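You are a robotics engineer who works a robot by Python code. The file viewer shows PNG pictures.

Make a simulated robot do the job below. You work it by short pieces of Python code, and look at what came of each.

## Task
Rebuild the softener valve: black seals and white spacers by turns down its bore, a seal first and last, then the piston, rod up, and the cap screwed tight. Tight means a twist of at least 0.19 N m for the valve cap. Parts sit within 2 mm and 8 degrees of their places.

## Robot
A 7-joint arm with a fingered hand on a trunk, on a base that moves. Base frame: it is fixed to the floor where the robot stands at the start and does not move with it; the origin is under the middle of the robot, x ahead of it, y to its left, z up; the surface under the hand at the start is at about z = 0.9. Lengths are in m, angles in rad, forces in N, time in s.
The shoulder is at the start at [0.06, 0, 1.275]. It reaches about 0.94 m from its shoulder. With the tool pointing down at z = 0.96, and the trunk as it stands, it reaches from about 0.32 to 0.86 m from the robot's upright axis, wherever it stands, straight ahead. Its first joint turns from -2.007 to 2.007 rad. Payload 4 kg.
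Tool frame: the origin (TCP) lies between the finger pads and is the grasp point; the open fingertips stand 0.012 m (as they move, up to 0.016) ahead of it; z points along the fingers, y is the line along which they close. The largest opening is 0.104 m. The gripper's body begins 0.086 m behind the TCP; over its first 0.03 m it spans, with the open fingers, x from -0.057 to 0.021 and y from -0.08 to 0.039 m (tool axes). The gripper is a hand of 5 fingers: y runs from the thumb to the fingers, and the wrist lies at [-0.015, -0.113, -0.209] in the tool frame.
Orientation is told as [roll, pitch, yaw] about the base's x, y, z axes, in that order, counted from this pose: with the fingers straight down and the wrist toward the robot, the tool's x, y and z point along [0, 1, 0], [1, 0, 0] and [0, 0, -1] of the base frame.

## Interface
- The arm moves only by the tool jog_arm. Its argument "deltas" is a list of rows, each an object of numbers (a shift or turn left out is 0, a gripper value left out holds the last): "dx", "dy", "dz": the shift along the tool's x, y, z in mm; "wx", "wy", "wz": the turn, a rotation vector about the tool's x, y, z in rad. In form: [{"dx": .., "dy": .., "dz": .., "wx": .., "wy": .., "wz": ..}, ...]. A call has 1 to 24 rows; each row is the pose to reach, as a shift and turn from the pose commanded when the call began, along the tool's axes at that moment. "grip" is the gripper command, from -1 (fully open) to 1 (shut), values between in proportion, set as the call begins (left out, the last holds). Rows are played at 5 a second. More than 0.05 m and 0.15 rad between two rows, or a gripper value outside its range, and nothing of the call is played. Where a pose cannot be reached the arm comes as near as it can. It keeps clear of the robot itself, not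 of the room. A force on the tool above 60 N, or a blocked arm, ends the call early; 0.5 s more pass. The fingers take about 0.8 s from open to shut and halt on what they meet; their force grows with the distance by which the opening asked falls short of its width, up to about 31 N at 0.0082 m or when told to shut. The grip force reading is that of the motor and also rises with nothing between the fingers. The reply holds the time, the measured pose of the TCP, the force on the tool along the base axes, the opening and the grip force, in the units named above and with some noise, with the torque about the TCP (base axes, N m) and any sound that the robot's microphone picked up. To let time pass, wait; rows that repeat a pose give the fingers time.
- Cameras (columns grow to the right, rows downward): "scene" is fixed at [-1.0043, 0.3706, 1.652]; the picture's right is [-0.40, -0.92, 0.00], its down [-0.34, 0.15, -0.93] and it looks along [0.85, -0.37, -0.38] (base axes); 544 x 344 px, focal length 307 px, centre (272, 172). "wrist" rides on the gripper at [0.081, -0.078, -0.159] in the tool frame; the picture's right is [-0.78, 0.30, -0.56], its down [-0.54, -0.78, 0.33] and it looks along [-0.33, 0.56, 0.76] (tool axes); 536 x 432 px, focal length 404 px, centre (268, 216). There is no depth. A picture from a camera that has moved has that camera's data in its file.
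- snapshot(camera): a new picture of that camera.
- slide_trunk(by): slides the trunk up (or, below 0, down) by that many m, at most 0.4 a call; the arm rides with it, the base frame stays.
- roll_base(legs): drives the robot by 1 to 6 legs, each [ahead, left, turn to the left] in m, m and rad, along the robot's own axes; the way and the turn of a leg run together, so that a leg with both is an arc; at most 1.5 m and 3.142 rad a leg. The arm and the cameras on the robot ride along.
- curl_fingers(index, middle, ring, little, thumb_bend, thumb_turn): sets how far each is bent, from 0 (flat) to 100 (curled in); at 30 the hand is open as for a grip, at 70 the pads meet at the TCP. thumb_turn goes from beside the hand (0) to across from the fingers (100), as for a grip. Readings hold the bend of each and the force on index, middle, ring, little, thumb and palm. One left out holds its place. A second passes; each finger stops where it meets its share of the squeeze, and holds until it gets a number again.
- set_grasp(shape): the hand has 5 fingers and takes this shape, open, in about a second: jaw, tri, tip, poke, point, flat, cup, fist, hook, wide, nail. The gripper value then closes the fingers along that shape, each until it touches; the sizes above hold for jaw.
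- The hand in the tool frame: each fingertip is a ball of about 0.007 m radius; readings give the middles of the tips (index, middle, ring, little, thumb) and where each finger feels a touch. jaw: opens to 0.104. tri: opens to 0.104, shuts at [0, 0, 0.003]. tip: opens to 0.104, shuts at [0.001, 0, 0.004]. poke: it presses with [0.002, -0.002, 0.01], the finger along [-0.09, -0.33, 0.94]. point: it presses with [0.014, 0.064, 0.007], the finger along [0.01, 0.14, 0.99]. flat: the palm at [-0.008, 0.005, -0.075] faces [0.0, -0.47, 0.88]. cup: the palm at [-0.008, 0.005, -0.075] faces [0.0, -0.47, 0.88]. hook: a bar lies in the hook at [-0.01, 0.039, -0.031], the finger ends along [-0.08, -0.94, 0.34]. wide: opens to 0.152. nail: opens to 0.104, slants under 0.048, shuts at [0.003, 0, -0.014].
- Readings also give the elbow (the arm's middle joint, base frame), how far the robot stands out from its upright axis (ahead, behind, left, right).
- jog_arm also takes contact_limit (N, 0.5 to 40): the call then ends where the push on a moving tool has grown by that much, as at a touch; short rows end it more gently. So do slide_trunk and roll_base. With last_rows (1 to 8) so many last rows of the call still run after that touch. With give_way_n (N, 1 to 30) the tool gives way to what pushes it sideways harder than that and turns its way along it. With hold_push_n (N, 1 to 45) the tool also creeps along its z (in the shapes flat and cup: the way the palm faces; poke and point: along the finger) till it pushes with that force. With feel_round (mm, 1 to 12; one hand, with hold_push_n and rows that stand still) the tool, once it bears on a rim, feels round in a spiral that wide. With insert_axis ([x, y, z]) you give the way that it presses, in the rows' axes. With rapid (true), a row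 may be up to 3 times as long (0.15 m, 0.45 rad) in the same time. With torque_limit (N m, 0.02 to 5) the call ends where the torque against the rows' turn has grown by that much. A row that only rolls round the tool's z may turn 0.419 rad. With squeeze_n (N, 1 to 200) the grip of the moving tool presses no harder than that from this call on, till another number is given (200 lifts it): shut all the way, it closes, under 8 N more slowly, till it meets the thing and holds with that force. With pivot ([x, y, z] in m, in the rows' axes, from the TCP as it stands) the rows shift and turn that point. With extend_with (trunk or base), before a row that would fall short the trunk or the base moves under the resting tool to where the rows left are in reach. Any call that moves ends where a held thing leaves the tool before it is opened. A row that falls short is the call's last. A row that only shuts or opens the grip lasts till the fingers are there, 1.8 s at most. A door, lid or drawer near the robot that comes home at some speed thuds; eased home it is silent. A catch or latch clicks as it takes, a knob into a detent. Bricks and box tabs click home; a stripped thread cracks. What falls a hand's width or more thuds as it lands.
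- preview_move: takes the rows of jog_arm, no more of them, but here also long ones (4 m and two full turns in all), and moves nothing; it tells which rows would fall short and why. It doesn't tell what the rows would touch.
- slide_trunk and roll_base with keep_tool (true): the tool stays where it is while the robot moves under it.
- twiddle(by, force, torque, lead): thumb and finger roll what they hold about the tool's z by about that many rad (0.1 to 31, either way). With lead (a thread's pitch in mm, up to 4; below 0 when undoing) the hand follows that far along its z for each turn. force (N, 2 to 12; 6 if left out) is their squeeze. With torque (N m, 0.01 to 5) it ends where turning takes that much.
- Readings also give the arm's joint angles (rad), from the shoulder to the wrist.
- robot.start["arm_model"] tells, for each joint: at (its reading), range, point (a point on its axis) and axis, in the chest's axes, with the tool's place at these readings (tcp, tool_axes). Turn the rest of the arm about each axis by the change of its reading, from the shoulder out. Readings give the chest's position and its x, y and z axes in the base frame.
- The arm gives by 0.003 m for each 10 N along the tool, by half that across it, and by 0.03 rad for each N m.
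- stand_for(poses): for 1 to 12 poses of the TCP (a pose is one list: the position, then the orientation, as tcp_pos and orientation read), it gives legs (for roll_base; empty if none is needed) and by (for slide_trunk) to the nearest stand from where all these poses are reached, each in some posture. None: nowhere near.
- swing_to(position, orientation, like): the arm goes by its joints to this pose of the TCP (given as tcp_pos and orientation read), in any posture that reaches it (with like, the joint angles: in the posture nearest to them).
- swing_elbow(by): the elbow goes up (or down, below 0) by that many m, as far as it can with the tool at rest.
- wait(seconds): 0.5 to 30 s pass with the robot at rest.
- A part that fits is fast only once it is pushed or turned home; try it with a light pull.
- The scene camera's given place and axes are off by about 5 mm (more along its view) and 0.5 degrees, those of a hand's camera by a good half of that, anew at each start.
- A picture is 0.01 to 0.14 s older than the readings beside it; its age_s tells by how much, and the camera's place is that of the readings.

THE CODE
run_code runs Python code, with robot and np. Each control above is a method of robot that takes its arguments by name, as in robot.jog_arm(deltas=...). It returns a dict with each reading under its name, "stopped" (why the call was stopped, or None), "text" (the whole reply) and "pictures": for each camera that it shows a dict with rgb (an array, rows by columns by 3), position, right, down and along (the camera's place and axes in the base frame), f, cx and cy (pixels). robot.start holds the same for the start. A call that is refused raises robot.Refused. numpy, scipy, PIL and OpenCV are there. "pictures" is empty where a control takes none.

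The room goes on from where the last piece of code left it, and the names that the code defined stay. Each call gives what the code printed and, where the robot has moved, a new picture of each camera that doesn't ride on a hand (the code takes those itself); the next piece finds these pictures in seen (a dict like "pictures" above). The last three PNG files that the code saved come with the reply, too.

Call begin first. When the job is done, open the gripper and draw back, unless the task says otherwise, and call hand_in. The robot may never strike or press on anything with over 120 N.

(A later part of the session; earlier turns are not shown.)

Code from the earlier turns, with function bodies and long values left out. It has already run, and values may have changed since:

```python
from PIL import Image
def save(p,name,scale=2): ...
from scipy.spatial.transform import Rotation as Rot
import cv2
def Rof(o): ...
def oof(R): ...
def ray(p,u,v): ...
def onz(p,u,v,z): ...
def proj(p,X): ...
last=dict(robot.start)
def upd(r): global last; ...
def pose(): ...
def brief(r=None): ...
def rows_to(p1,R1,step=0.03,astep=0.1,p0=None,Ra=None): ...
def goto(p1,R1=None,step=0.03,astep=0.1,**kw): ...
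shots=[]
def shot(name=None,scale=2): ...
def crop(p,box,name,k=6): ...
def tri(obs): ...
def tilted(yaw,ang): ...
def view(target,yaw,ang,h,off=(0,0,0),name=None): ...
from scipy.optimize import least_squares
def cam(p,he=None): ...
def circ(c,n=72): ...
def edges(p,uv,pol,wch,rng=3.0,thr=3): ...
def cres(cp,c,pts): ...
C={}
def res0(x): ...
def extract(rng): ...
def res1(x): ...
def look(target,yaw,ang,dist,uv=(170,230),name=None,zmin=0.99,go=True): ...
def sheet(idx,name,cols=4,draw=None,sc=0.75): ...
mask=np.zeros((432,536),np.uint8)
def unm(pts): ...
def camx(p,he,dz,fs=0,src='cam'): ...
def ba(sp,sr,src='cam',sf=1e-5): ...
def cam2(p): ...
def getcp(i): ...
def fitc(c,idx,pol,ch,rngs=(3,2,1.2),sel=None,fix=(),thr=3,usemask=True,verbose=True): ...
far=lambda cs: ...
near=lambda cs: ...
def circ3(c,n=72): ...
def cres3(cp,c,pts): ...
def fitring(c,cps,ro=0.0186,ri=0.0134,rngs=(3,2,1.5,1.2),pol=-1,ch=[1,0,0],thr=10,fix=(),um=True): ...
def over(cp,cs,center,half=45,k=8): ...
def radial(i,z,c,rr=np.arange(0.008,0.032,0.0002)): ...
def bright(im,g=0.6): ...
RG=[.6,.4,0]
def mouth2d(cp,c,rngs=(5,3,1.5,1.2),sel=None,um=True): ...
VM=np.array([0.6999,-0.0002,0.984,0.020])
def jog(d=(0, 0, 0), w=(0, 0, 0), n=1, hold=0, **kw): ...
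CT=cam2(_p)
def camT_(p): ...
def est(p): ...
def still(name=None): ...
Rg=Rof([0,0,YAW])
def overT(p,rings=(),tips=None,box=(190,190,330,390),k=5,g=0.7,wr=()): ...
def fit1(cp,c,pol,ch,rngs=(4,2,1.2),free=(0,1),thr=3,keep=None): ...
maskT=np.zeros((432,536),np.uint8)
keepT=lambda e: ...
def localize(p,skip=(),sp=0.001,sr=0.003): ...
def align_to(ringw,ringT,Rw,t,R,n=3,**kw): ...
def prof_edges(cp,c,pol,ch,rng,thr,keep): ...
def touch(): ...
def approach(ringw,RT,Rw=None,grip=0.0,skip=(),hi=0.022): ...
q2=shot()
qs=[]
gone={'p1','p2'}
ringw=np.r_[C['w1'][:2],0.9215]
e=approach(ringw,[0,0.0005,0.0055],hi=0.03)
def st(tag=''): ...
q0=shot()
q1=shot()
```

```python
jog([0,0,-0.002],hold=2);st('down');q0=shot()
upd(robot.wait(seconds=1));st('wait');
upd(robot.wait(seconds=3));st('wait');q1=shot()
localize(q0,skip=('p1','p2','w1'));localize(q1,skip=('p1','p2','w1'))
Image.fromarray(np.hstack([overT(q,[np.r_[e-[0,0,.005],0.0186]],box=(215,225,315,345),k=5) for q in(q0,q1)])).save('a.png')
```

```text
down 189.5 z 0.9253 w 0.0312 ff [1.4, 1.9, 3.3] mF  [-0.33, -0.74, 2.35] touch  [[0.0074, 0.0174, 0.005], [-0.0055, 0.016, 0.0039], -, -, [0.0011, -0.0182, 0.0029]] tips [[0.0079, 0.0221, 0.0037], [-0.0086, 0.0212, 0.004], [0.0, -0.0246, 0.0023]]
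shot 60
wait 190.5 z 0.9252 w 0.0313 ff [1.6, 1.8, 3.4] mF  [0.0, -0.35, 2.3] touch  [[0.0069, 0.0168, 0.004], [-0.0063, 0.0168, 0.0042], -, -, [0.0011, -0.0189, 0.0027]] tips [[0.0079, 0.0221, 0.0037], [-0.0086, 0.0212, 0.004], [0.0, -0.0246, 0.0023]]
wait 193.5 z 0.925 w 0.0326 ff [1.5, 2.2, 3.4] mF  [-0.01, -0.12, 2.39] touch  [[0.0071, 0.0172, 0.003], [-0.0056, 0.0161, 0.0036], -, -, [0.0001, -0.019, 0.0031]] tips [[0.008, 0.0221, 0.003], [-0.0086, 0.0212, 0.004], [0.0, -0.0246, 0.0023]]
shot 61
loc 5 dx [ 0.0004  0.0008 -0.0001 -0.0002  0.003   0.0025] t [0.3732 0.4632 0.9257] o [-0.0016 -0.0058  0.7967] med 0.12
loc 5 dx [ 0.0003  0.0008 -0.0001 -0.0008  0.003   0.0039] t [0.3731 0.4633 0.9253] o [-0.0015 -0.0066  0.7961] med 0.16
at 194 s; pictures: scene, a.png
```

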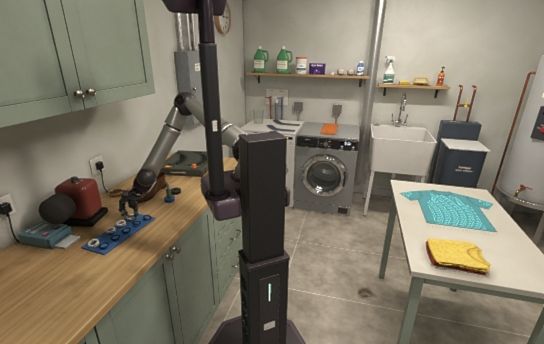

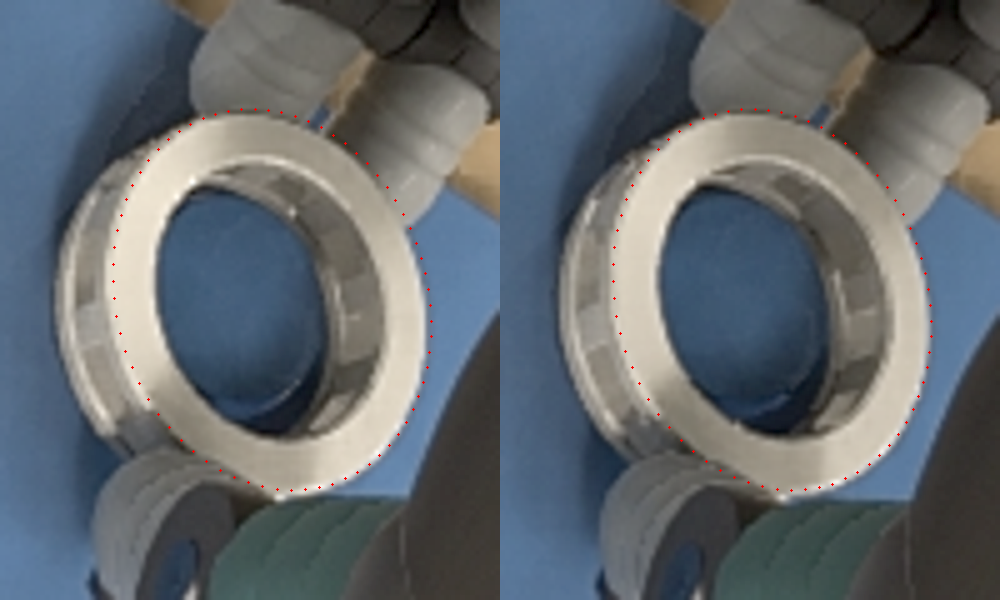

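```python
jog([0,0,0.0015],hold=1);jog(grip=0.0,hold=2);jog([0,0,0.035],n=4)
gone={'p1','p2','w1'}
ringw=np.r_[C['s3'][:2],0.918]
e=approach(ringw,[0,0.0,0.0056],hi=0.03)
upd(robot.wait(seconds=1));st('free');qa=shot()
jog(grip=1,squeeze_n=3,hold=2);st('closed');q0=shot()
upd(robot.wait(seconds=3));st('wait');q1=shot()
Image.fromarray(np.hstack([overT(q,[np.r_[e,0.0186]],box=(215,225,315,345),k=5) for q in(qa,q0,q1)])).save('a.png')
```

```text
shot 62
loc 5 dx [ 0.0005  0.0009 -0.      0.0019  0.0001  0.0038] t [0.2704 0.4842 0.9538] o [0.0035 0.0075 0.8133] med 0.12
shot 63
loc 5 dx [-0.      0.0009  0.0001  0.0024  0.0006  0.0029] t [0.2709 0.4818 0.9233] o [-0.0019 -0.0021  0.7958] med 0.2
ring in tool [0.0012 0.001  0.0053]
shot 64
loc 4 dx [ 0.0006  0.0009 -0.0002  0.0019  0.0004  0.003 ] t [0.271  0.4835 0.9235] o [-0.0015 -0.0022  0.796 ] med 0.13
ring in tool [ 0.0001 -0.0003  0.0055]
free 203.7 z 0.9233 w 0.0523 ff [0.1, 0.0, 0.0] mF  [0.22, 0.31, 0.1] touch None tips [[0.009, 0.0327, 0.0038], [-0.008, 0.0326, 0.0045], [-0.0002, -0.0339, 0.003]]
shot 65
closed 205.2 z 0.9233 w 0.0287 ff [1.8, 1.5, 3.5] mF  [0.09, -0.03, -0.08] touch  [[0.0075, 0.0149, 0.0043], [-0.0061, 0.0158, 0.0043], -, -, [0.0003, -0.0189, 0.0031]] tips [[0.0093, 0.0209, 0.0038], [-0.0078, 0.0202, 0.0041], [-0.0001, -0.0249, 0.0033]]
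shot 66
wait 208.2 z 0.9233 w 0.0294 ff [1.7, 1.7, 3.3] mF  [-0.04, 0.02, 0.22] touch  [[0.0073, 0.0153, 0.0037], [-0.006, 0.0147, 0.004], -, -, [0.0001, -0.019, 0.0031]] tips [[0.0093, 0.0209, 0.0038], [-0.0077, 0.0198, 0.0032], [0.0007, -0.0262, 0.0037]]
shot 67
at 208 s; pictures: scene, a.png
```

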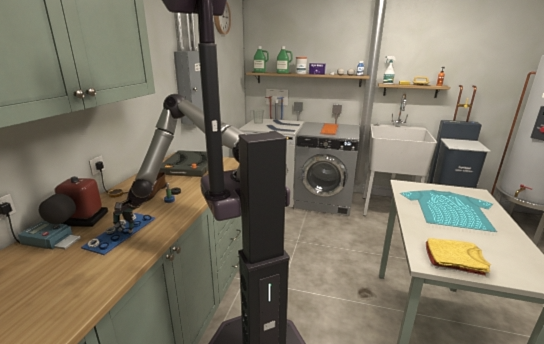

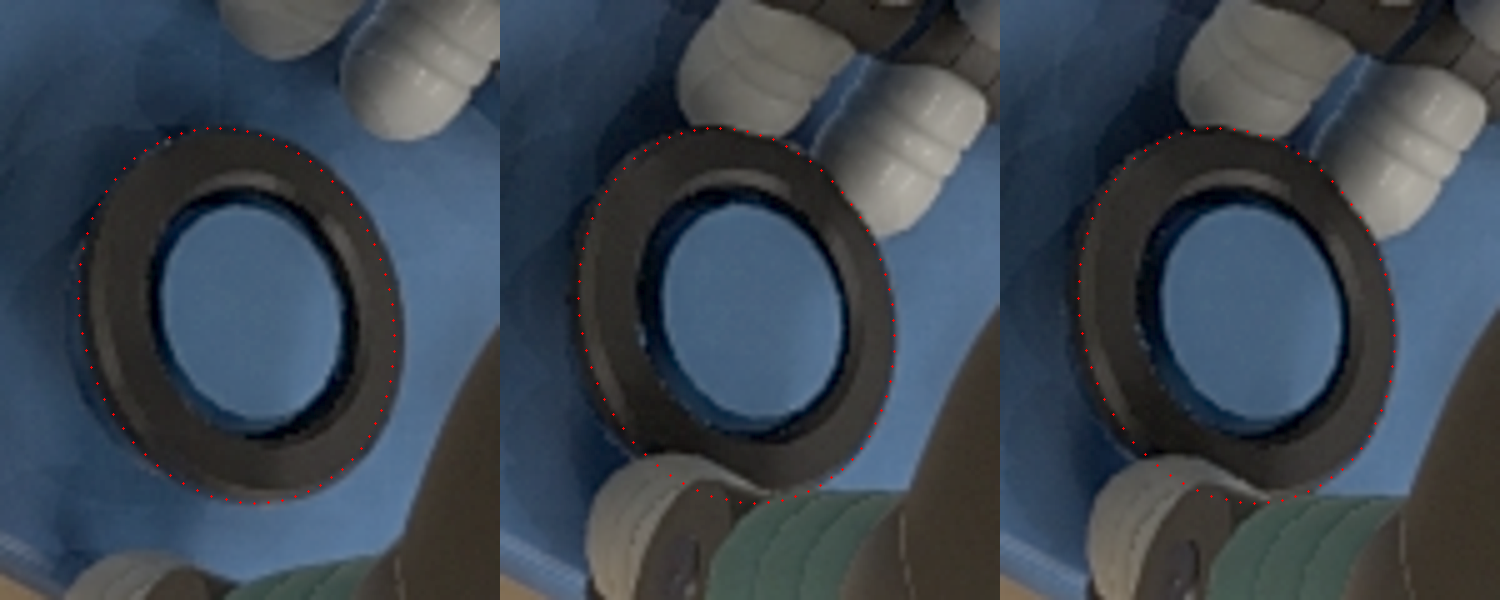

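```python
jog([0,0,0.002]);st('lift');qs=[shot()]
for k in range(2):
    upd(robot.wait(seconds=5));st('wait');qs.append(shot())
for q in qs: localize(q,skip=('p1','p2','w1','p3'))
Image.fromarray(np.hstack([overT(q,[np.r_[e,0.0186]],box=(215,225,315,345),k=5) for q in qs])).save('a.png')
```

```text
lift 209.0 z 0.9251 w 0.0294 ff [1.6, 1.7, 3.3] mF None touch  [[0.0074, 0.0152, 0.0047], [-0.0059, 0.0153, 0.0037], -, -, [-0.0002, -0.0189, 0.0032]] tips [[0.0093, 0.0209, 0.0038], [-0.0077, 0.0198, 0.0032], [0.0007, -0.0262, 0.0037]]
shot 68
wait 214.0 z 0.9251 w 0.0294 ff [1.6, 1.6, 3.4] mF  [0.02, 0.08, 0.04] touch  [[0.007, 0.0159, 0.0039], [-0.0059, 0.0151, 0.0049], -, -, [-0.0001, -0.0195, 0.0034]] tips [[0.0093, 0.0209, 0.0038], [-0.0077, 0.0198, 0.0032], [0.0007, -0.0262, 0.0037]]
shot 69
wait 219.0 z 0.9251 w 0.0288 ff [2.0, 1.4, 3.2] mF  [-0.07, 0.12, -0.05] touch  [[0.0057, 0.0161, 0.0047], [-0.0055, 0.0151, 0.0037], -, -, [0.0002, -0.02, 0.0024]] tips [[0.0093, 0.0209, 0.0038], [-0.0077, 0.0198, 0.0032], [0.0007, -0.0262, 0.0037]]
shot 70
loc 3 dx [-0.0003  0.0012  0.0003  0.0005  0.0015  0.0032] t [0.2715 0.4838 0.9258] o [-0.0036 -0.0009  0.7957] med 0.21
loc 3 dx [-0.0002  0.0011  0.0003  0.0006  0.0012  0.0031] t [0.2715 0.4839 0.9259] o [-0.0023 -0.001   0.7956] med 0.21
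loc 3 dx [-0.0002  0.0011  0.0003  0.0004  0.0011  0.003 ] t [0.2715 0.4839 0.9259] o [-0.0025 -0.001   0.7954] med 0.2
at 219 s; pictures: scene, a.png
```

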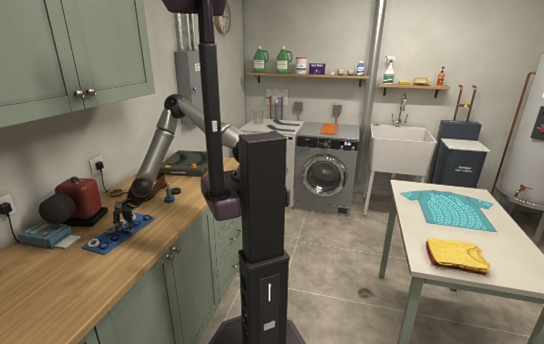

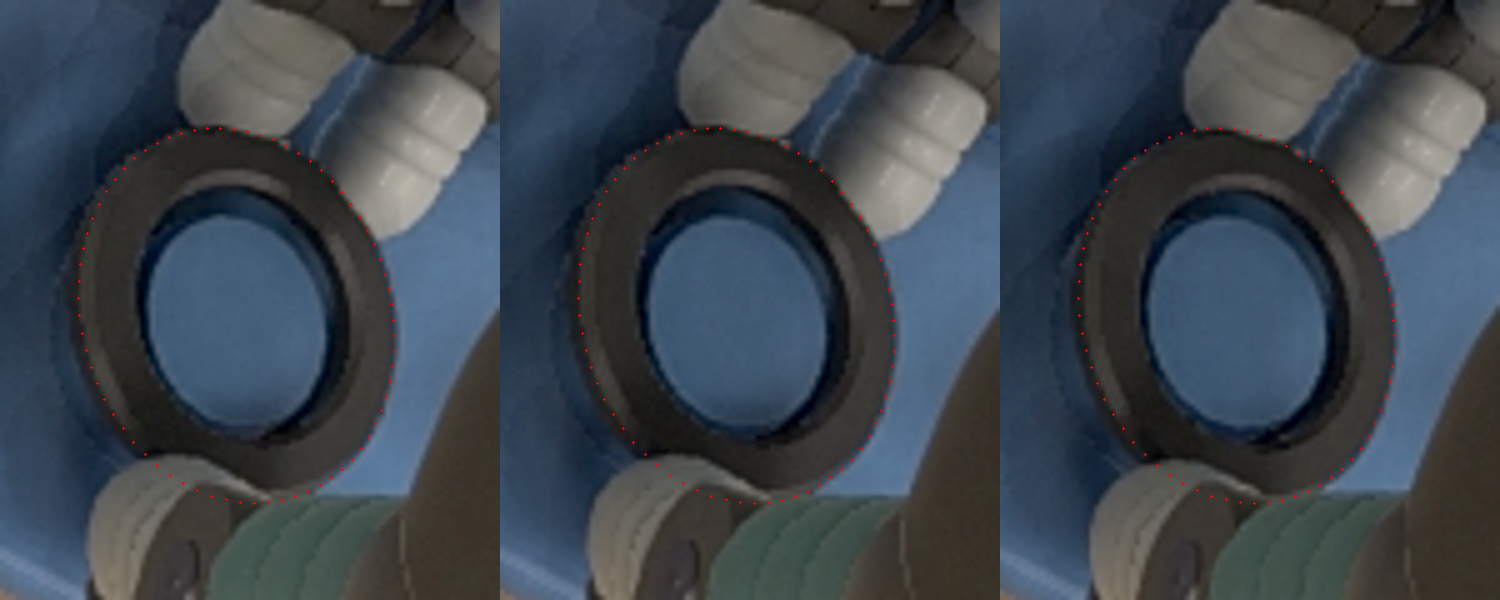

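```python
def ck(r):
    if r['stopped']: raise RuntimeError(r['stopped'])
    return r
ck(jog([0,0,0.008],n=5));st('lift');qs=[shot()]
ck(upd(robot.jog_arm(deltas=[dict(dz=-8),dict(dz=-16),dict(dz=-8),dict(dz=0),dict(dx=8),dict(dx=0),dict(dy=-8),dict(dy=0),{}])));st('shake');qs.append(shot())
ck(jog([0,0,0.03],n=5));st('up');qs.append(shot())
Image.fromarray(np.hstack([overT(q,[np.r_[e,0.0186]],box=(215,225,315,345),k=5) for q in qs])).save('a.png')
```

```text
lift 220.4 z 0.9338 w 0.0288 ff [2.0, 1.4, 3.2] mF None touch  [[0.0069, 0.0161, 0.0037], [-0.0061, 0.0146, 0.004], -, -, [0.0002, -0.0201, 0.0033]] tips [[0.0093, 0.0209, 0.0038], [-0.0077, 0.0198, 0.0032], [0.0007, -0.0262, 0.0037]]
shot 71
shake 222.6 z 0.934 w 0.0288 ff [2.1, 1.4, 3.1] mF None touch  [[0.0058, 0.0165, 0.0039], [-0.0068, 0.0148, 0.0042], -, -, [0.0006, -0.0198, 0.0032]] tips [[0.0093, 0.0209, 0.0038], [-0.0077, 0.0198, 0.0032], [0.0007, -0.0262, 0.0037]]
shot 72
up 224.2 z 0.9632 w 0.0288 ff [1.6, 1.7, 3.3] mF None touch  [[0.0072, 0.0173, 0.0034], [-0.006, 0.0152, 0.0054], -, -, [0.0009, -0.0188, 0.0028]] tips [[0.0089, 0.0223, 0.0041], [-0.0082, 0.0211, 0.004], [0.0008, -0.0251, 0.0034]]
shot 73
at 224 s; pictures: scene, a.png
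```

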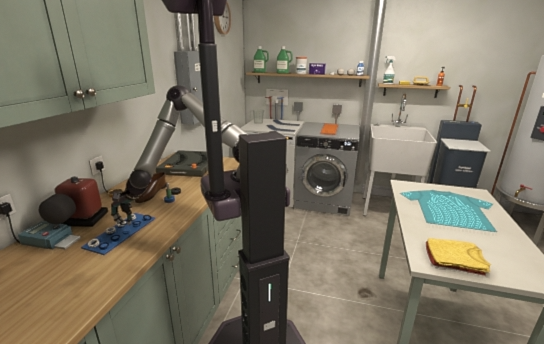

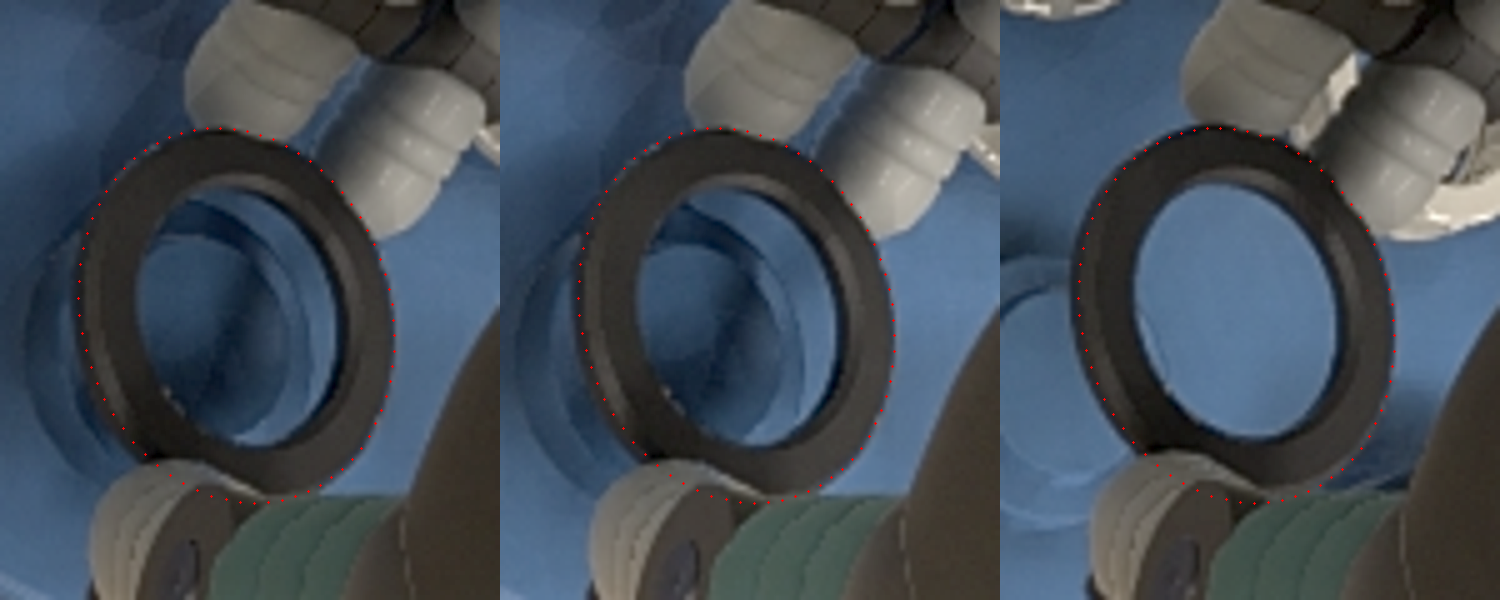

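```python
thumbm=np.zeros((432,536),np.uint8)
cv2.fillPoly(thumbm,[np.array([(228,335),(234,316),(244,311),(256,313),(268,320),(292,320),(294,300),(303,283),(536,200),(536,432),(228,432)],np.int32)],1)
def silres(cp,x,ro,ri,h,eo,ei):
    nrm=Rot.from_rotvec([x[3],x[4],0]).apply([0,0,1])
    out=[]
    for e,r_,f in((eo,ro,np.minimum),(ei,ri,np.maximum)):
        if len(e)==0: continue
        a=cres3(cp,np.r_[x[:3]+nrm*h,r_,x[3:5]],e);b=cres3(cp,np.r_[x[:3]-nrm*h,r_,x[3:5]],e);out.append(f(a,b))
    return np.concatenate(out)
def silcurve(cp,x,r_,h,sg,n=120):
    nrm=Rot.from_rotvec([x[3],x[4],0]).apply([0,0,1]);P=circ3(np.r_[x[:3],r_,x[3:5]],n)
    v=cp['position']-x[:3];s=np.sign(v@nrm);v-=nrm*(v@nrm);v/=np.linalg.norm(v)
    cs=((P-x[:3])@v)/r_
    return proj(cp,P-sg*s*np.outer(np.tanh(cs*8),nrm)*h)
SEAL=dict(ro=0.0186,ri=0.0133,h=0.00115,pol=1,ch=[.33,.33,.33])
def fitsil(cp,x0,M=SEAL,rngs=(4,2.5,1.5,1.2),prior=(None,None,None,None,None),keep=None,thr=4,dims=False,verbose=True):
    x=np.array(x0,float);x0=x.copy();d=np.array([M['ro'],M['ri'],M['h']])
    if keep is None: keep=lambda e: thumbm[e[:,1].astype(int),e[:,0].astype(int)]==0
    for rng in rngs:
        eo=edges(cp,silcurve(cp,x,d[0],d[2],1),M['pol'],M['ch'],rng,thr);ei=edges(cp,silcurve(cp,x,d[1],d[2],-1),-M['pol'],M['ch'],rng,thr)
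        eo=eo[keep(eo)];ei=ei[keep(ei)]
        def f(y):
            dd=y[5:] if dims else d
            r=silres(cp,y[:5],*dd,eo,ei);s=0.2*max(1,rng/1.5)
            pr=[(y[j]-x0[j])/prior[j] for j in range(5) if prior[j]]
            return np.r_[np.sign(r)*np.sqrt(np.log1p((r/s)**2)),pr]
        sol=least_squares(f,np.r_[x,d] if dims else x,x_scale=[.001]*3+[.05]*2+[.001]*3*dims);x=sol.x[:5]
        if dims:d=sol.x[5:]
    r=silres(cp,x,*d,eo,ei)
    if verbose:print('ring',(x[:3]*1000).round(2),'tilt deg',np.degrees(x[3:5]).round(1),'n',len(eo),len(ei),'med',np.median(np.abs(r)).round(2),d if dims else '')
    return x
for i in (71,72,73):
    fitsil(camT_(shots[i]),[0.0005,-0.0005,0.0055,0,0])
    fitsil(camT_(shots[i]),[0.0005,-0.0005,0.0052,0,0],dims=True,prior=(None,None,1e-5,None,None))
```

```text
ring [-0.37  0.11  7.54] tilt deg [-0.8  2.7] n 58 76 med 0.22 
ring [ 0.49 -1.09  5.2 ] tilt deg [-0.2  2. ] n 75 84 med 0.12 [0.0185 0.0127 0.0011]
ring [-0.48  0.33  8.01] tilt deg [0.7 1.6] n 52 80 med 0.2 
ring [ 0.48 -1.13  5.2 ] tilt deg [-0.5  2.1] n 79 89 med 0.12 [0.0185 0.0127 0.0011]
ring [-1.42  1.99 10.48] tilt deg [ 1.9 -1. ] n 67 87 med 0.16 
ring [ 0.84 -0.57  5.2 ] tilt deg [0.5 0.7] n 84 120 med 0.11 [0.0185 0.0127 0.0012]
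at 224 s; pictures: none, as the robot has not moved
```

```python
SEAL.update(ro=0.0185,ri=0.0127)
YV=0.0;Rv=Rof([0,0,YV])
def carry_to_valve(z=1.035):
    p0=pose()[0]
    ck(goto([p0[0],p0[1],max(p0[2],0.985)],step=0.012))
    ck(goto([0.41,0.30,1.02],Rof([0,0,0.6]),step=0.02,astep=0.06))
    ck(goto([0.56,0.12,z],Rof([0,0,0.25]),step=0.02,astep=0.06))
    ck(goto([VM[0],VM[1],z],Rv,step=0.02,astep=0.06))
carry_to_valve()
p=still('a.png');st('hover');print(last['joint angles'],est(p)[0],oof(est(p)[1]))
xr=fitsil(camT_(p),[0.0005,-0.0005,0.0052,0,0],prior=(None,None,0.0002,None,None))
fitsil(camT_(p),[0.0005,-0.0005,0.0052,0,0])
Image.fromarray(overT(p,[np.r_[xr[:3],0.0185,xr[3:]]],box=(150,210,330,380),k=5,wr=[VM])).save('b.png')
```

```text
shot 74
hover 233.9 z 1.0335 w 0.0288 ff [1.6, 1.7, 3.1] mF  [0.33, -0.13, -0.25] touch  [[0.0069, 0.0166, 0.0043], [-0.0068, 0.0162, 0.0047], -, -, [0.0009, -0.0192, 0.0026]] tips [[0.0089, 0.0223, 0.0041], [-0.0082, 0.0211, 0.004], [0.0008, -0.0251, 0.0034]]
[-0.129, 0.935, -0.246, 1.443, 0.962, 0.202, -0.85] [ 0.7001 -0.0017  1.0339] [-0.004  -0.0013  0.0034]
ring [ 0.91 -0.49  5.09] tilt deg [0.9 0.6] n 71 119 med 0.11 
ring [ 0.95 -0.55  4.98] tilt deg [1.  0.7] n 70 119 med 0.11
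at 234 s; pictures: scene, a.png, b.png
```

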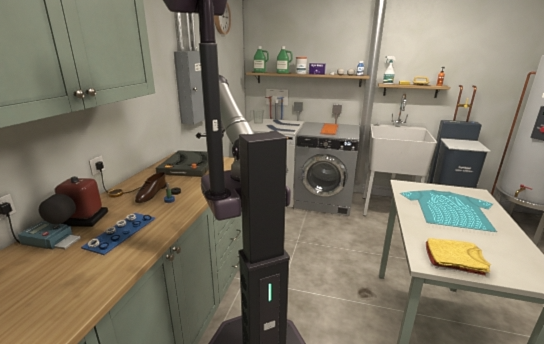

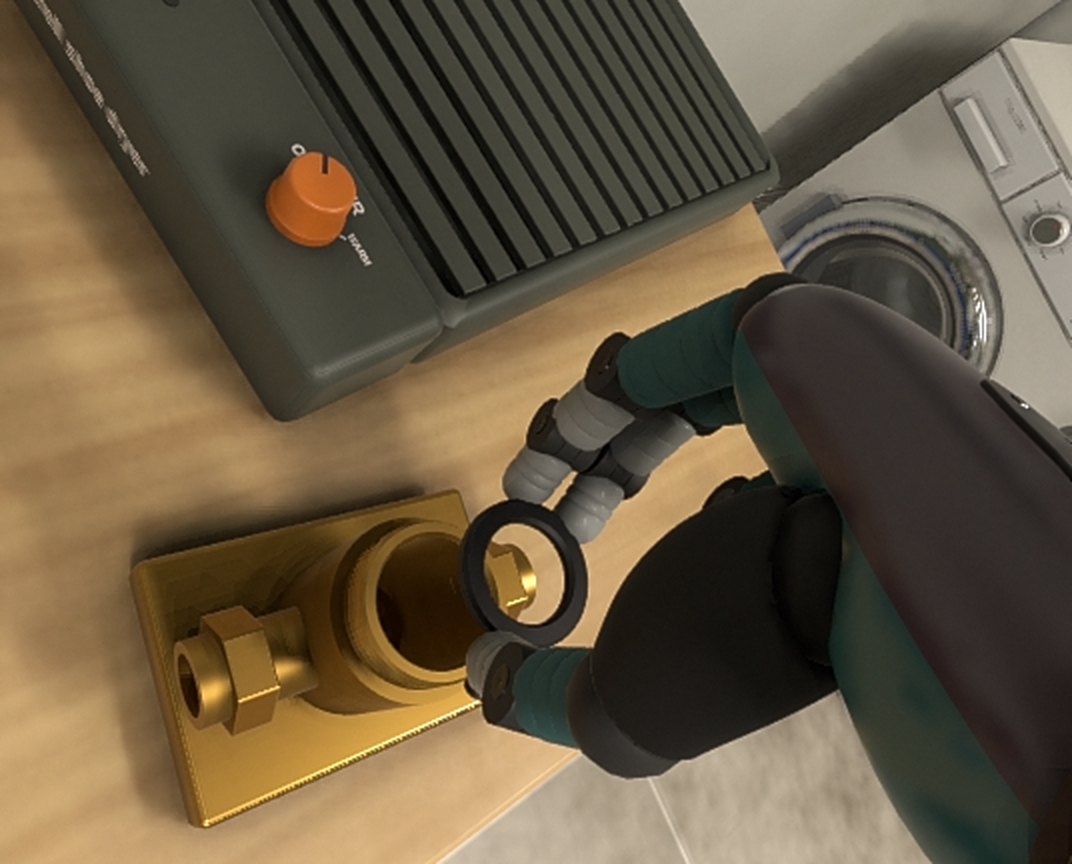

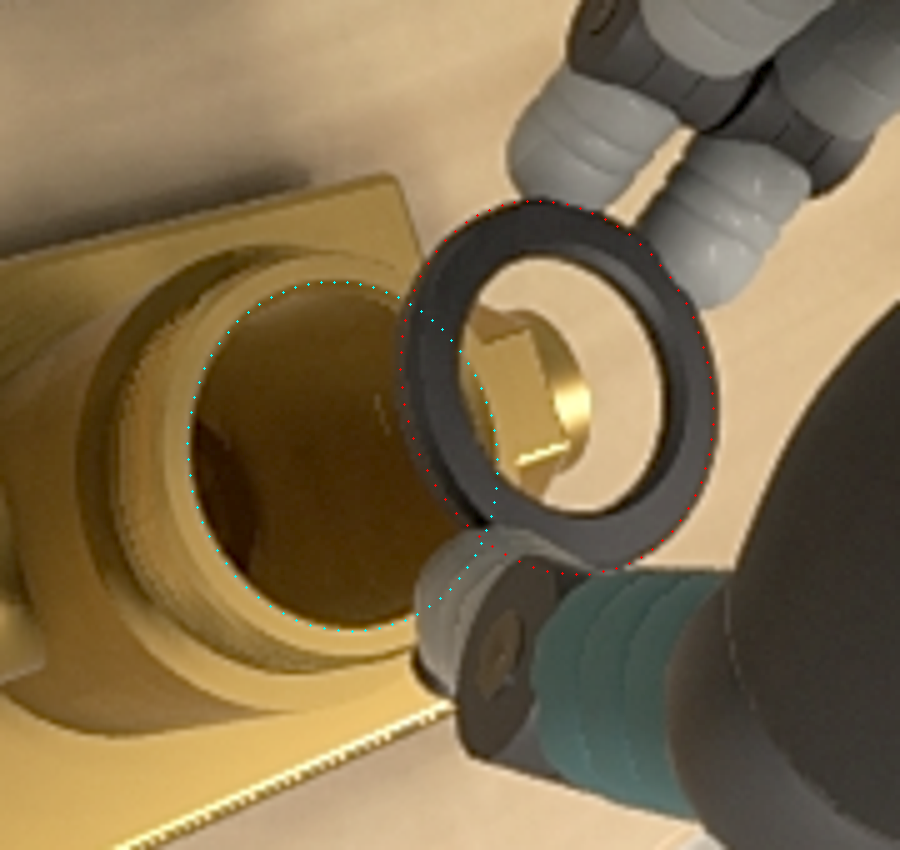

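```python
def occl(p,xr,M,extra=2.0):
    m=thumbm.copy();cp=camT_(p)
    uv=silcurve(cp,xr,M['ro'],M['h'],1);uvi=silcurve(cp,xr,M['ri'],M['h'],-1)
    mm=np.zeros((432*4,536*4),np.uint8);cv2.fillPoly(mm,[(uv*4).astype(np.int32)],1);cv2.fillPoly(mm,[(uvi*4).astype(np.int32)],0)
    for j in(0,1):
        q=proj(cp,np.array(last['fingertips'][j]));cv2.circle(mm,(int(q[0]*4),int(q[1]*4)),15*4,1,-1)
    k=int(extra*4)*2+1;mm=cv2.dilate(mm,cv2.getStructuringElement(cv2.MORPH_ELLIPSE,(k,k)))
    return lambda e:(mm[(e[:,1]*4).astype(int),(e[:,0]*4).astype(int)]==0)&(m[e[:,1].astype(int),e[:,0].astype(int)]==0)
def rel(p,xr,M,show=None,rngs=(4,2,1.2)):
    cp=cam2(p);t,R=est(p);keep=occl(p,xr,M);rw=t+R@xr[:3]
    try:
        c,n,m=fit1(cp,VM,1,RG,rngs=rngs,keep=keep)
    except Exception as ex: c,n,m=VM.copy(),0,0
    nrm=R@Rot.from_rotvec([xr[3],xr[4],0]).apply([0,0,-1])
    print('tool',t,'mouth',c[:2],n,m,'ring',rw,'OFFSET mm',((c[:2]-rw[:2])*1000).round(2),'by world',((VM[:2]-rw[:2])*1000).round(2),'gap mm',round((rw[2]-VM[2])*1000,2),'tilt',np.degrees(nrm[:2]).round(1))
    if show: Image.fromarray(overT(p,[np.r_[xr[:3],M['ro'],xr[3:]]],box=(190,225,320,355),k=7,wr=[c,[c[0],c[1],VM[2],0.023]])).save(show)
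    return np.r_[c[:2]-rw[:2],0],rw[2]-VM[2],nrm
off,gap,nrm=rel(p,xr,SEAL)
ck(jog(off+[0,0,0.022-gap],n=5));p=still();st()
xr=fitsil(camT_(p),xr,prior=(None,None,0.0001,.02,.02),rngs=(2,1.2));off,gap,nrm=rel(p,xr,SEAL,'a.png')
ck(jog(off+[0,0,0.012-gap],n=4));p=still();st()
xr2=fitsil(camT_(p),xr,prior=(None,None,0.0001,.02,.02),rngs=(2,1.2));off,gap,nrm=rel(p,xr2,SEAL,'b.png')
```

```text
tool [ 0.7001 -0.0017  1.0339] mouth [ 0.7003 -0.0002] 81 0.11 ring [ 0.6996 -0.0008  1.0288] OFFSET mm [0.64 0.62] by world [0.28 0.63] gap mm 44.8 tilt [ 0.8 -0.4]
shot 75
 235.9 z 1.0105 w 0.0317 ff [1.7, 1.7, 3.3] mF  [-0.25, -0.4, 0.14] touch  [[0.0068, 0.0158, 0.0039], [-0.006, 0.015, 0.0027], -, -, [-0.0007, -0.0195, 0.0035]] tips [[0.0083, 0.021, 0.0041], [-0.0083, 0.0197, 0.0031], [-0.0003, -0.026, 0.0034]]
ring [ 0.07 -0.66  5.07] tilt deg [ 2.  -0.6] n 75 73 med 0.2 
tool [0.7008 0.0009 1.0105] mouth [0.7005 0.0008] 77 0.12 ring [0.7002 0.0009 1.0054] OFFSET mm [ 0.3  -0.17] by world [-0.3  -1.15] gap mm 21.38 tilt [1.8 0.5]
shot 76
 237.5 z 0.9996 w 0.0316 ff [1.7, 1.7, 3.1] mF  [0.19, 0.15, -0.37] touch  [[0.0061, 0.0164, 0.004], [-0.005, 0.0154, 0.004], -, -, [-0.001, -0.0197, 0.0027]] tips [[0.0083, 0.021, 0.0041], [-0.0079, 0.0198, 0.004], [-0.0012, -0.0256, 0.0033]]
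ring [-0.   -0.75  5.07] tilt deg [ 0.7 -1.5] n 47 50 med 0.23 
tool [ 0.7013 -0.0005  0.9998] mouth [ 0.7001 -0.0004] 37 0.21 ring [ 0.7006 -0.0005  0.9948] OFFSET mm [-0.42  0.17] by world [-0.66  0.33] gap mm 10.77 tilt [0.5 1.4]
at 237 s; pictures: scene, a.png, b.png
```

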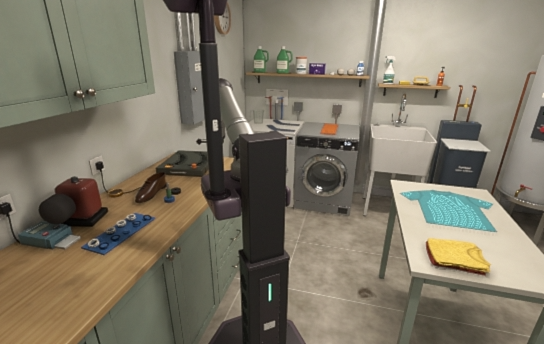

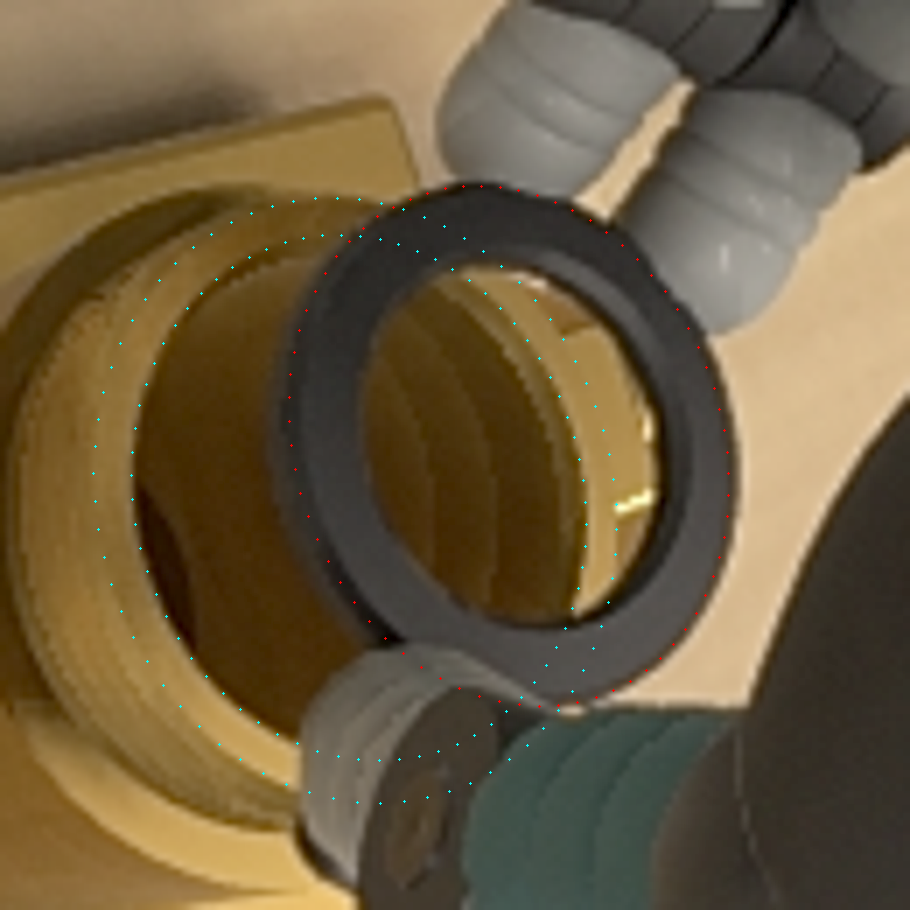

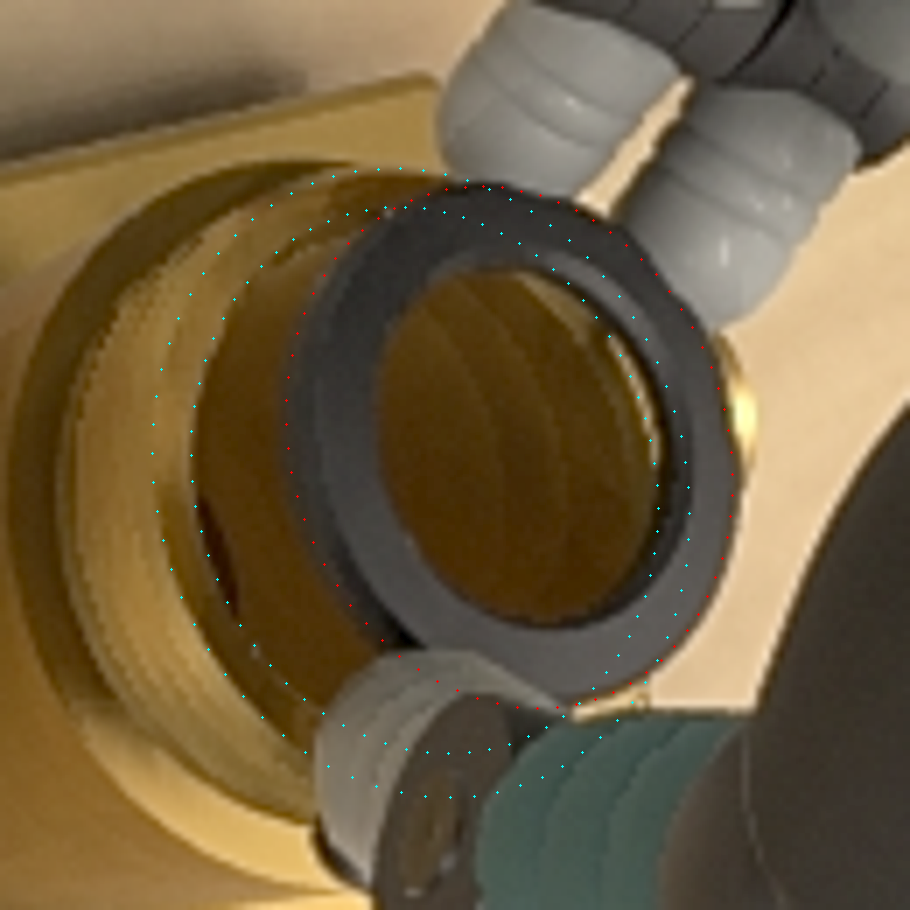

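```python
SEALC=dict(SEAL,ch=[1,0,-1])
def oversil(p,x,M,box=(215,235,315,340),k=8,g=0.6,wr=()):
    cp=camT_(p);im=overT(p,box=box,k=k,g=g,wr=wr)
    for uv in(silcurve(cp,x,M['ro'],M['h'],1,60),silcurve(cp,x,M['ri'],M['h'],-1,60)):
        for q in (uv-box[:2])*k: cv2.circle(im,(int(q[0]),int(q[1])),1,(0,255,0),-1)
    return im
ims=[]
for i in(74,75,76):
    x=fitsil(camT_(shots[i]),[0.0005,-0.0005,0.005,0,0],SEALC,prior=(None,None,0.0002,None,None))
    fitsil(camT_(shots[i]),x,SEALC)
    fitsil(camT_(shots[i]),[0.0005,-0.0005,0.005,0,0],SEALC,prior=(None,None,0.00001,None,None),dims=True)
    ims.append(oversil(shots[i],x,SEALC,k=6))
Image.fromarray(np.hstack(ims)).save('a.png')
```

```text
ring [ 0.92 -0.57  4.97] tilt deg [0.4 0.8] n 76 120 med 0.2 
ring [ 0.95 -0.59  4.92] tilt deg [0.4 0.8] n 76 120 med 0.2 
ring [ 0.92 -0.53  5.  ] tilt deg [1.1 0.8] n 78 120 med 0.11 [0.0184 0.0128 0.0011]
ring [ 0.51 -1.2   4.87] tilt deg [-0.2 -2.2] n 72 120 med 0.13 
ring [ 0.57 -1.25  4.74] tilt deg [-0.2 -2.1] n 72 120 med 0.13 
ring [ 0.44 -1.13  5.  ] tilt deg [ 0.  -2.1] n 74 120 med 0.12 [0.0185 0.0127 0.0011]
ring [-0.13 -0.8   4.98] tilt deg [ 0.4 -0.2] n 66 118 med 0.2 
ring [-0.15 -0.77  5.03] tilt deg [ 0.4 -0.3] n 65 118 med 0.2 
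ring [-0.14 -0.79  5.  ] tilt deg [ 0.4 -0.2] n 68 118 med 0.19 [0.0186 0.0126 0.0011]
at 237 s; pictures: a.png
```

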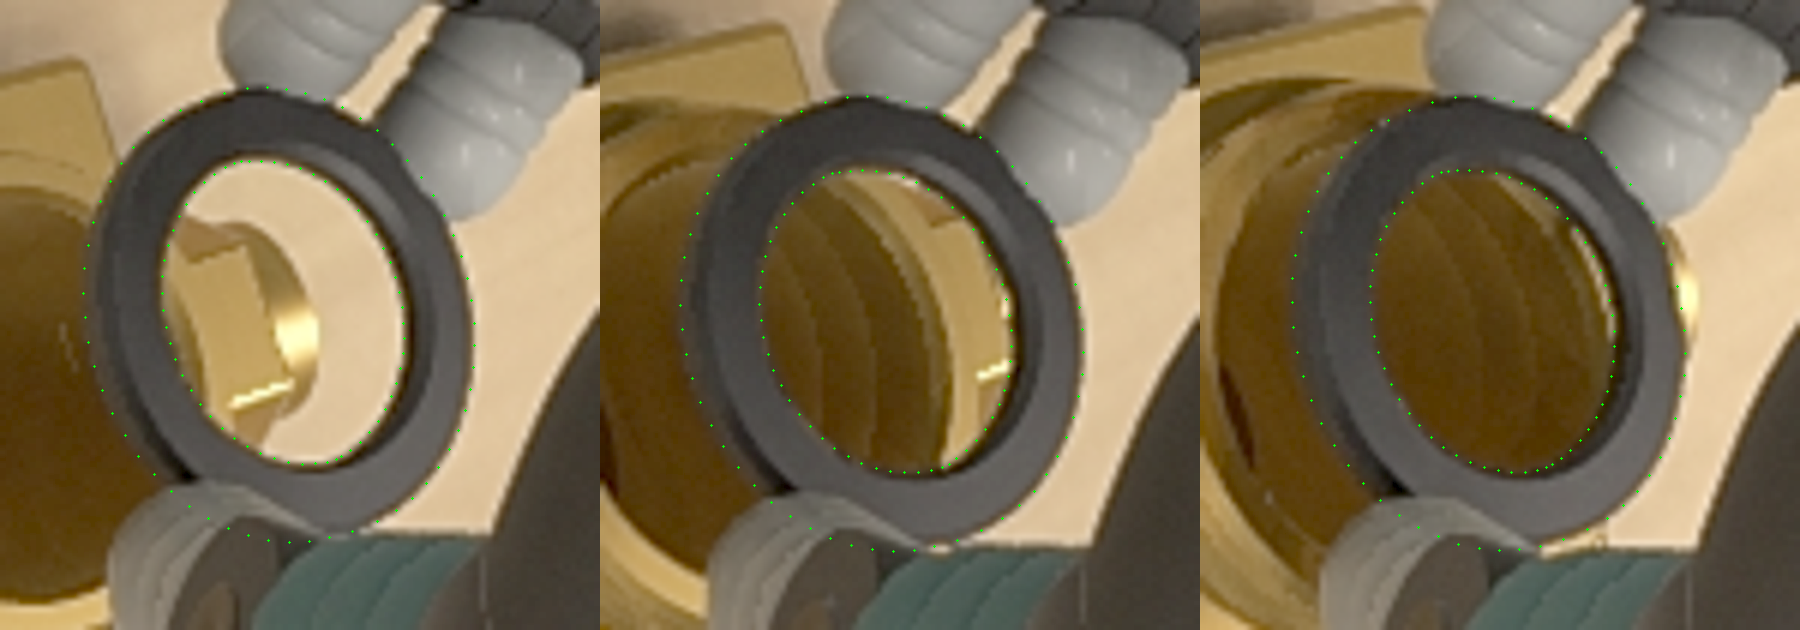

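```python
def rel(p,xr,M,show=None,rngs=(3,2,1.2)):
    cp=cam2(p);t,R=est(p);keep=occl(p,xr,M);rw=t+R@xr[:3]
    c,n,m=fit1(cp,VM,1,RG,rngs=rngs,keep=keep,thr=5)
    e=edges(cp,proj(cp,circ(c,120)),1,RG,1.2,5);e=e[keep(e)]
    nrm=R@Rot.from_rotvec([xr[3],xr[4],0]).apply([0,0,-1])
    print('tool',t,'mouth',c[:2],n,m,'ring',rw,'OFFSET mm',((c[:2]-rw[:2])*1000).round(2),'by world',((VM[:2]-rw[:2])*1000).round(2),'gap mm',round((rw[2]-VM[2])*1000,2),'tilt',np.degrees(nrm[:2]).round(1))
    if show:
        box=(190,225,320,355);im=oversil(p,xr,M,box=box,k=7,wr=[c])
        for q in (e-box[:2])*7: cv2.circle(im,(int(q[0]),int(q[1])),2,(255,0,0),-1)
        Image.fromarray(im).save(show)
    return np.r_[c[:2]-rw[:2],0],rw[2]-VM[2],nrm
xr=x
off,gap,nrm=rel(p,xr,SEALC,'a.png')
ck(jog(off+[0,0,0.0072-gap],n=3));p=still();st()
xr=fitsil(camT_(p),xr,SEALC,prior=(None,None,0.0002,None,None));off,gap,nrm=rel(p,xr,SEALC,'b.png')
```

```text
tool [ 0.7013 -0.0005  0.9998] mouth [ 0.7001 -0.0004] 35 0.21 ring [ 0.7005 -0.0007  0.9949] OFFSET mm [-0.41  0.28] by world [-0.61  0.46] gap mm 10.86 tilt [0.2 0.1]
shot 77
 238.9 z 0.9979 w 0.0293 ff [2.0, 1.5, 2.9] mF  [-0.08, 0.38, 0.24] touch  [[0.0062, 0.0159, 0.0039], [-0.0065, 0.015, 0.0043], -, -, [0.0001, -0.0189, 0.004]] tips [[0.0083, 0.021, 0.0041], [-0.0079, 0.0198, 0.004], [-0.0012, -0.0256, 0.0033]]
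ring [ 0.28 -0.85  5.14] tilt deg [0.2 2.3] n 72 120 med 0.13 
tool [0.7013 0.0001 0.9977] mouth [ 0.7001 -0.0007] 24 0.11 ring [0.7005 0.0004 0.9926] OFFSET mm [-0.42 -1.17] by world [-0.61 -0.64] gap mm 8.56 tilt [ 0.  -2.5]
at 239 s; pictures: scene, a.png, b.png
```

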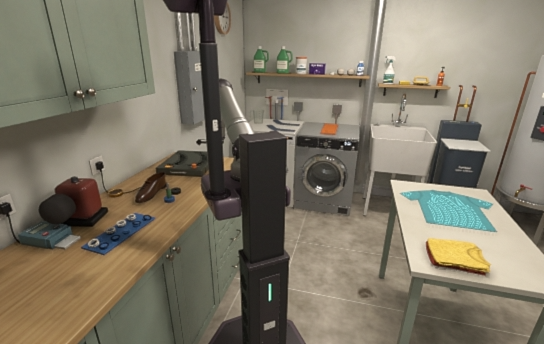

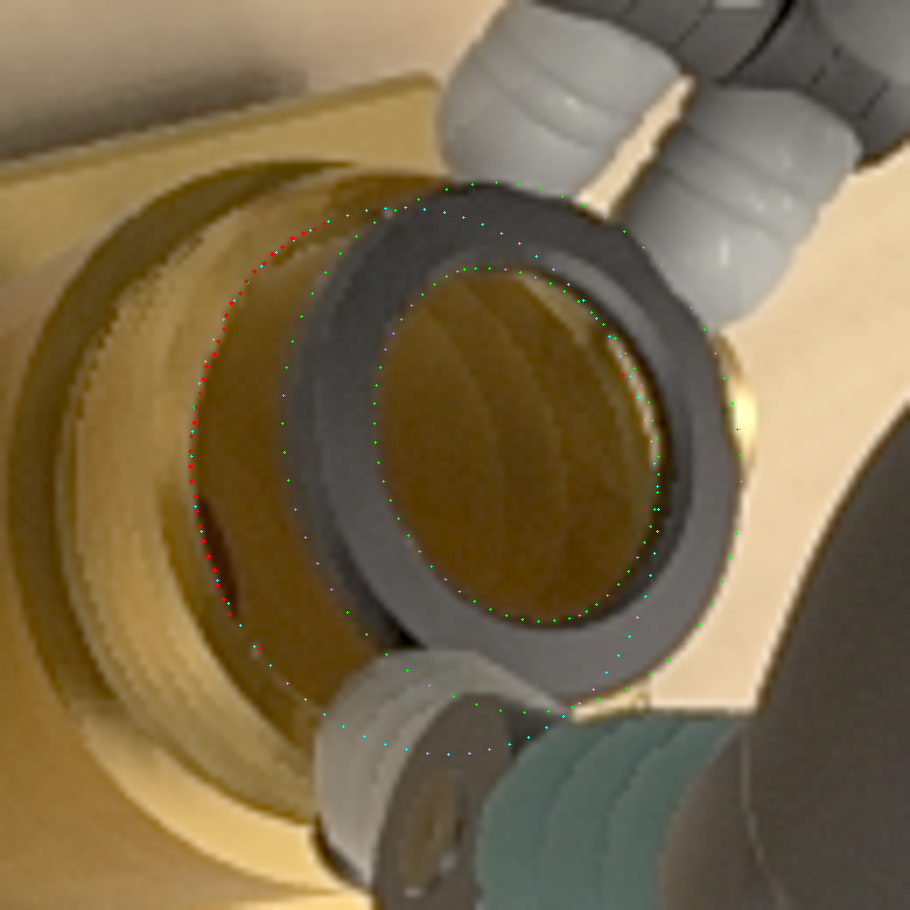

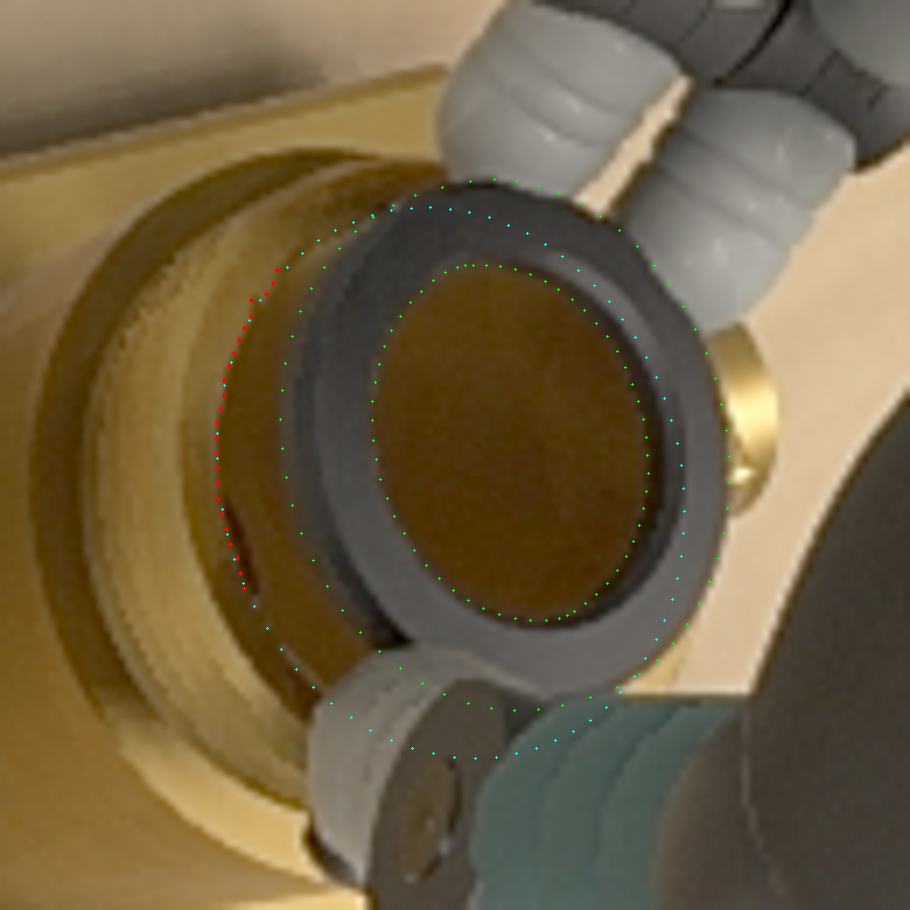

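```python
def gray(p): return (p['rgb'].astype(np.float32)@np.array([.33,.33,.33],np.float32))
handm=cv2.dilate(np.maximum(np.maximum(mask,maskT),thumbm),np.ones((9,9),np.uint8));cv2.circle(handm,(263,287),48,1,-1);cv2.circle(handm,(278,245),40,1,-1)
def mkcam(t,R,rgb=None): return dict(CT,position=t+R@CT['position'],right=R@CT['right'],down=R@CT['down'],along=R@CT['along'],rgb=rgb)
ref=75;gref=gray(shots[ref]);cref=cam2(shots[ref])
pts=cv2.goodFeaturesToTrack(cv2.GaussianBlur(gref,(0,0),0.8),150,0.01,9,mask=(1-handm).astype(np.uint8),blockSize=7).reshape(-1,2)+0.5
pts=pts[(pts[:,0]>10)&(pts[:,0]<526)&(pts[:,1]>10)&(pts[:,1]<422)]
def klt(a,b,P):
    q,s_,_=cv2.calcOpticalFlowPyrLK(cv2.cvtColor(a['rgb'],cv2.COLOR_RGB2GRAY),cv2.cvtColor(b['rgb'],cv2.COLOR_RGB2GRAY),(P-.5).astype(np.float32).reshape(-1,1,2),None,winSize=(17,17),maxLevel=3)
    return q.reshape(-1,2)+.5
qa=klt(shots[ref],shots[74],pts);qb=klt(shots[ref],shots[77],pts)
LP=[]
for a,b,c in zip(pts,qa,qb):
    X,e=tri([(cref,*a),(cam2(shots[74]),*b),(cam2(shots[77]),*c)])
    if np.abs(e).max()<2.5 and (X-cref['position'])@cref['along']>0.1 and X[2]<1.0: LP.append((a,X))
print(len(pts),len(LP))
im=shots[ref]['rgb'].copy();im=cv2.resize(im,None,fx=2,fy=2)
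for a,X in LP: cv2.circle(im,(int(a[0]*2),int(a[1]*2)),3,(255,0,0),1);cv2.putText(im,'%d'%(X[2]*1000),(int(a[0]*2)+3,int(a[1]*2)),0,0.35,(0,255,255))
Image.fromarray(im).save('a.png')
```

```text
120 98
at 239 s; pictures: a.png
```

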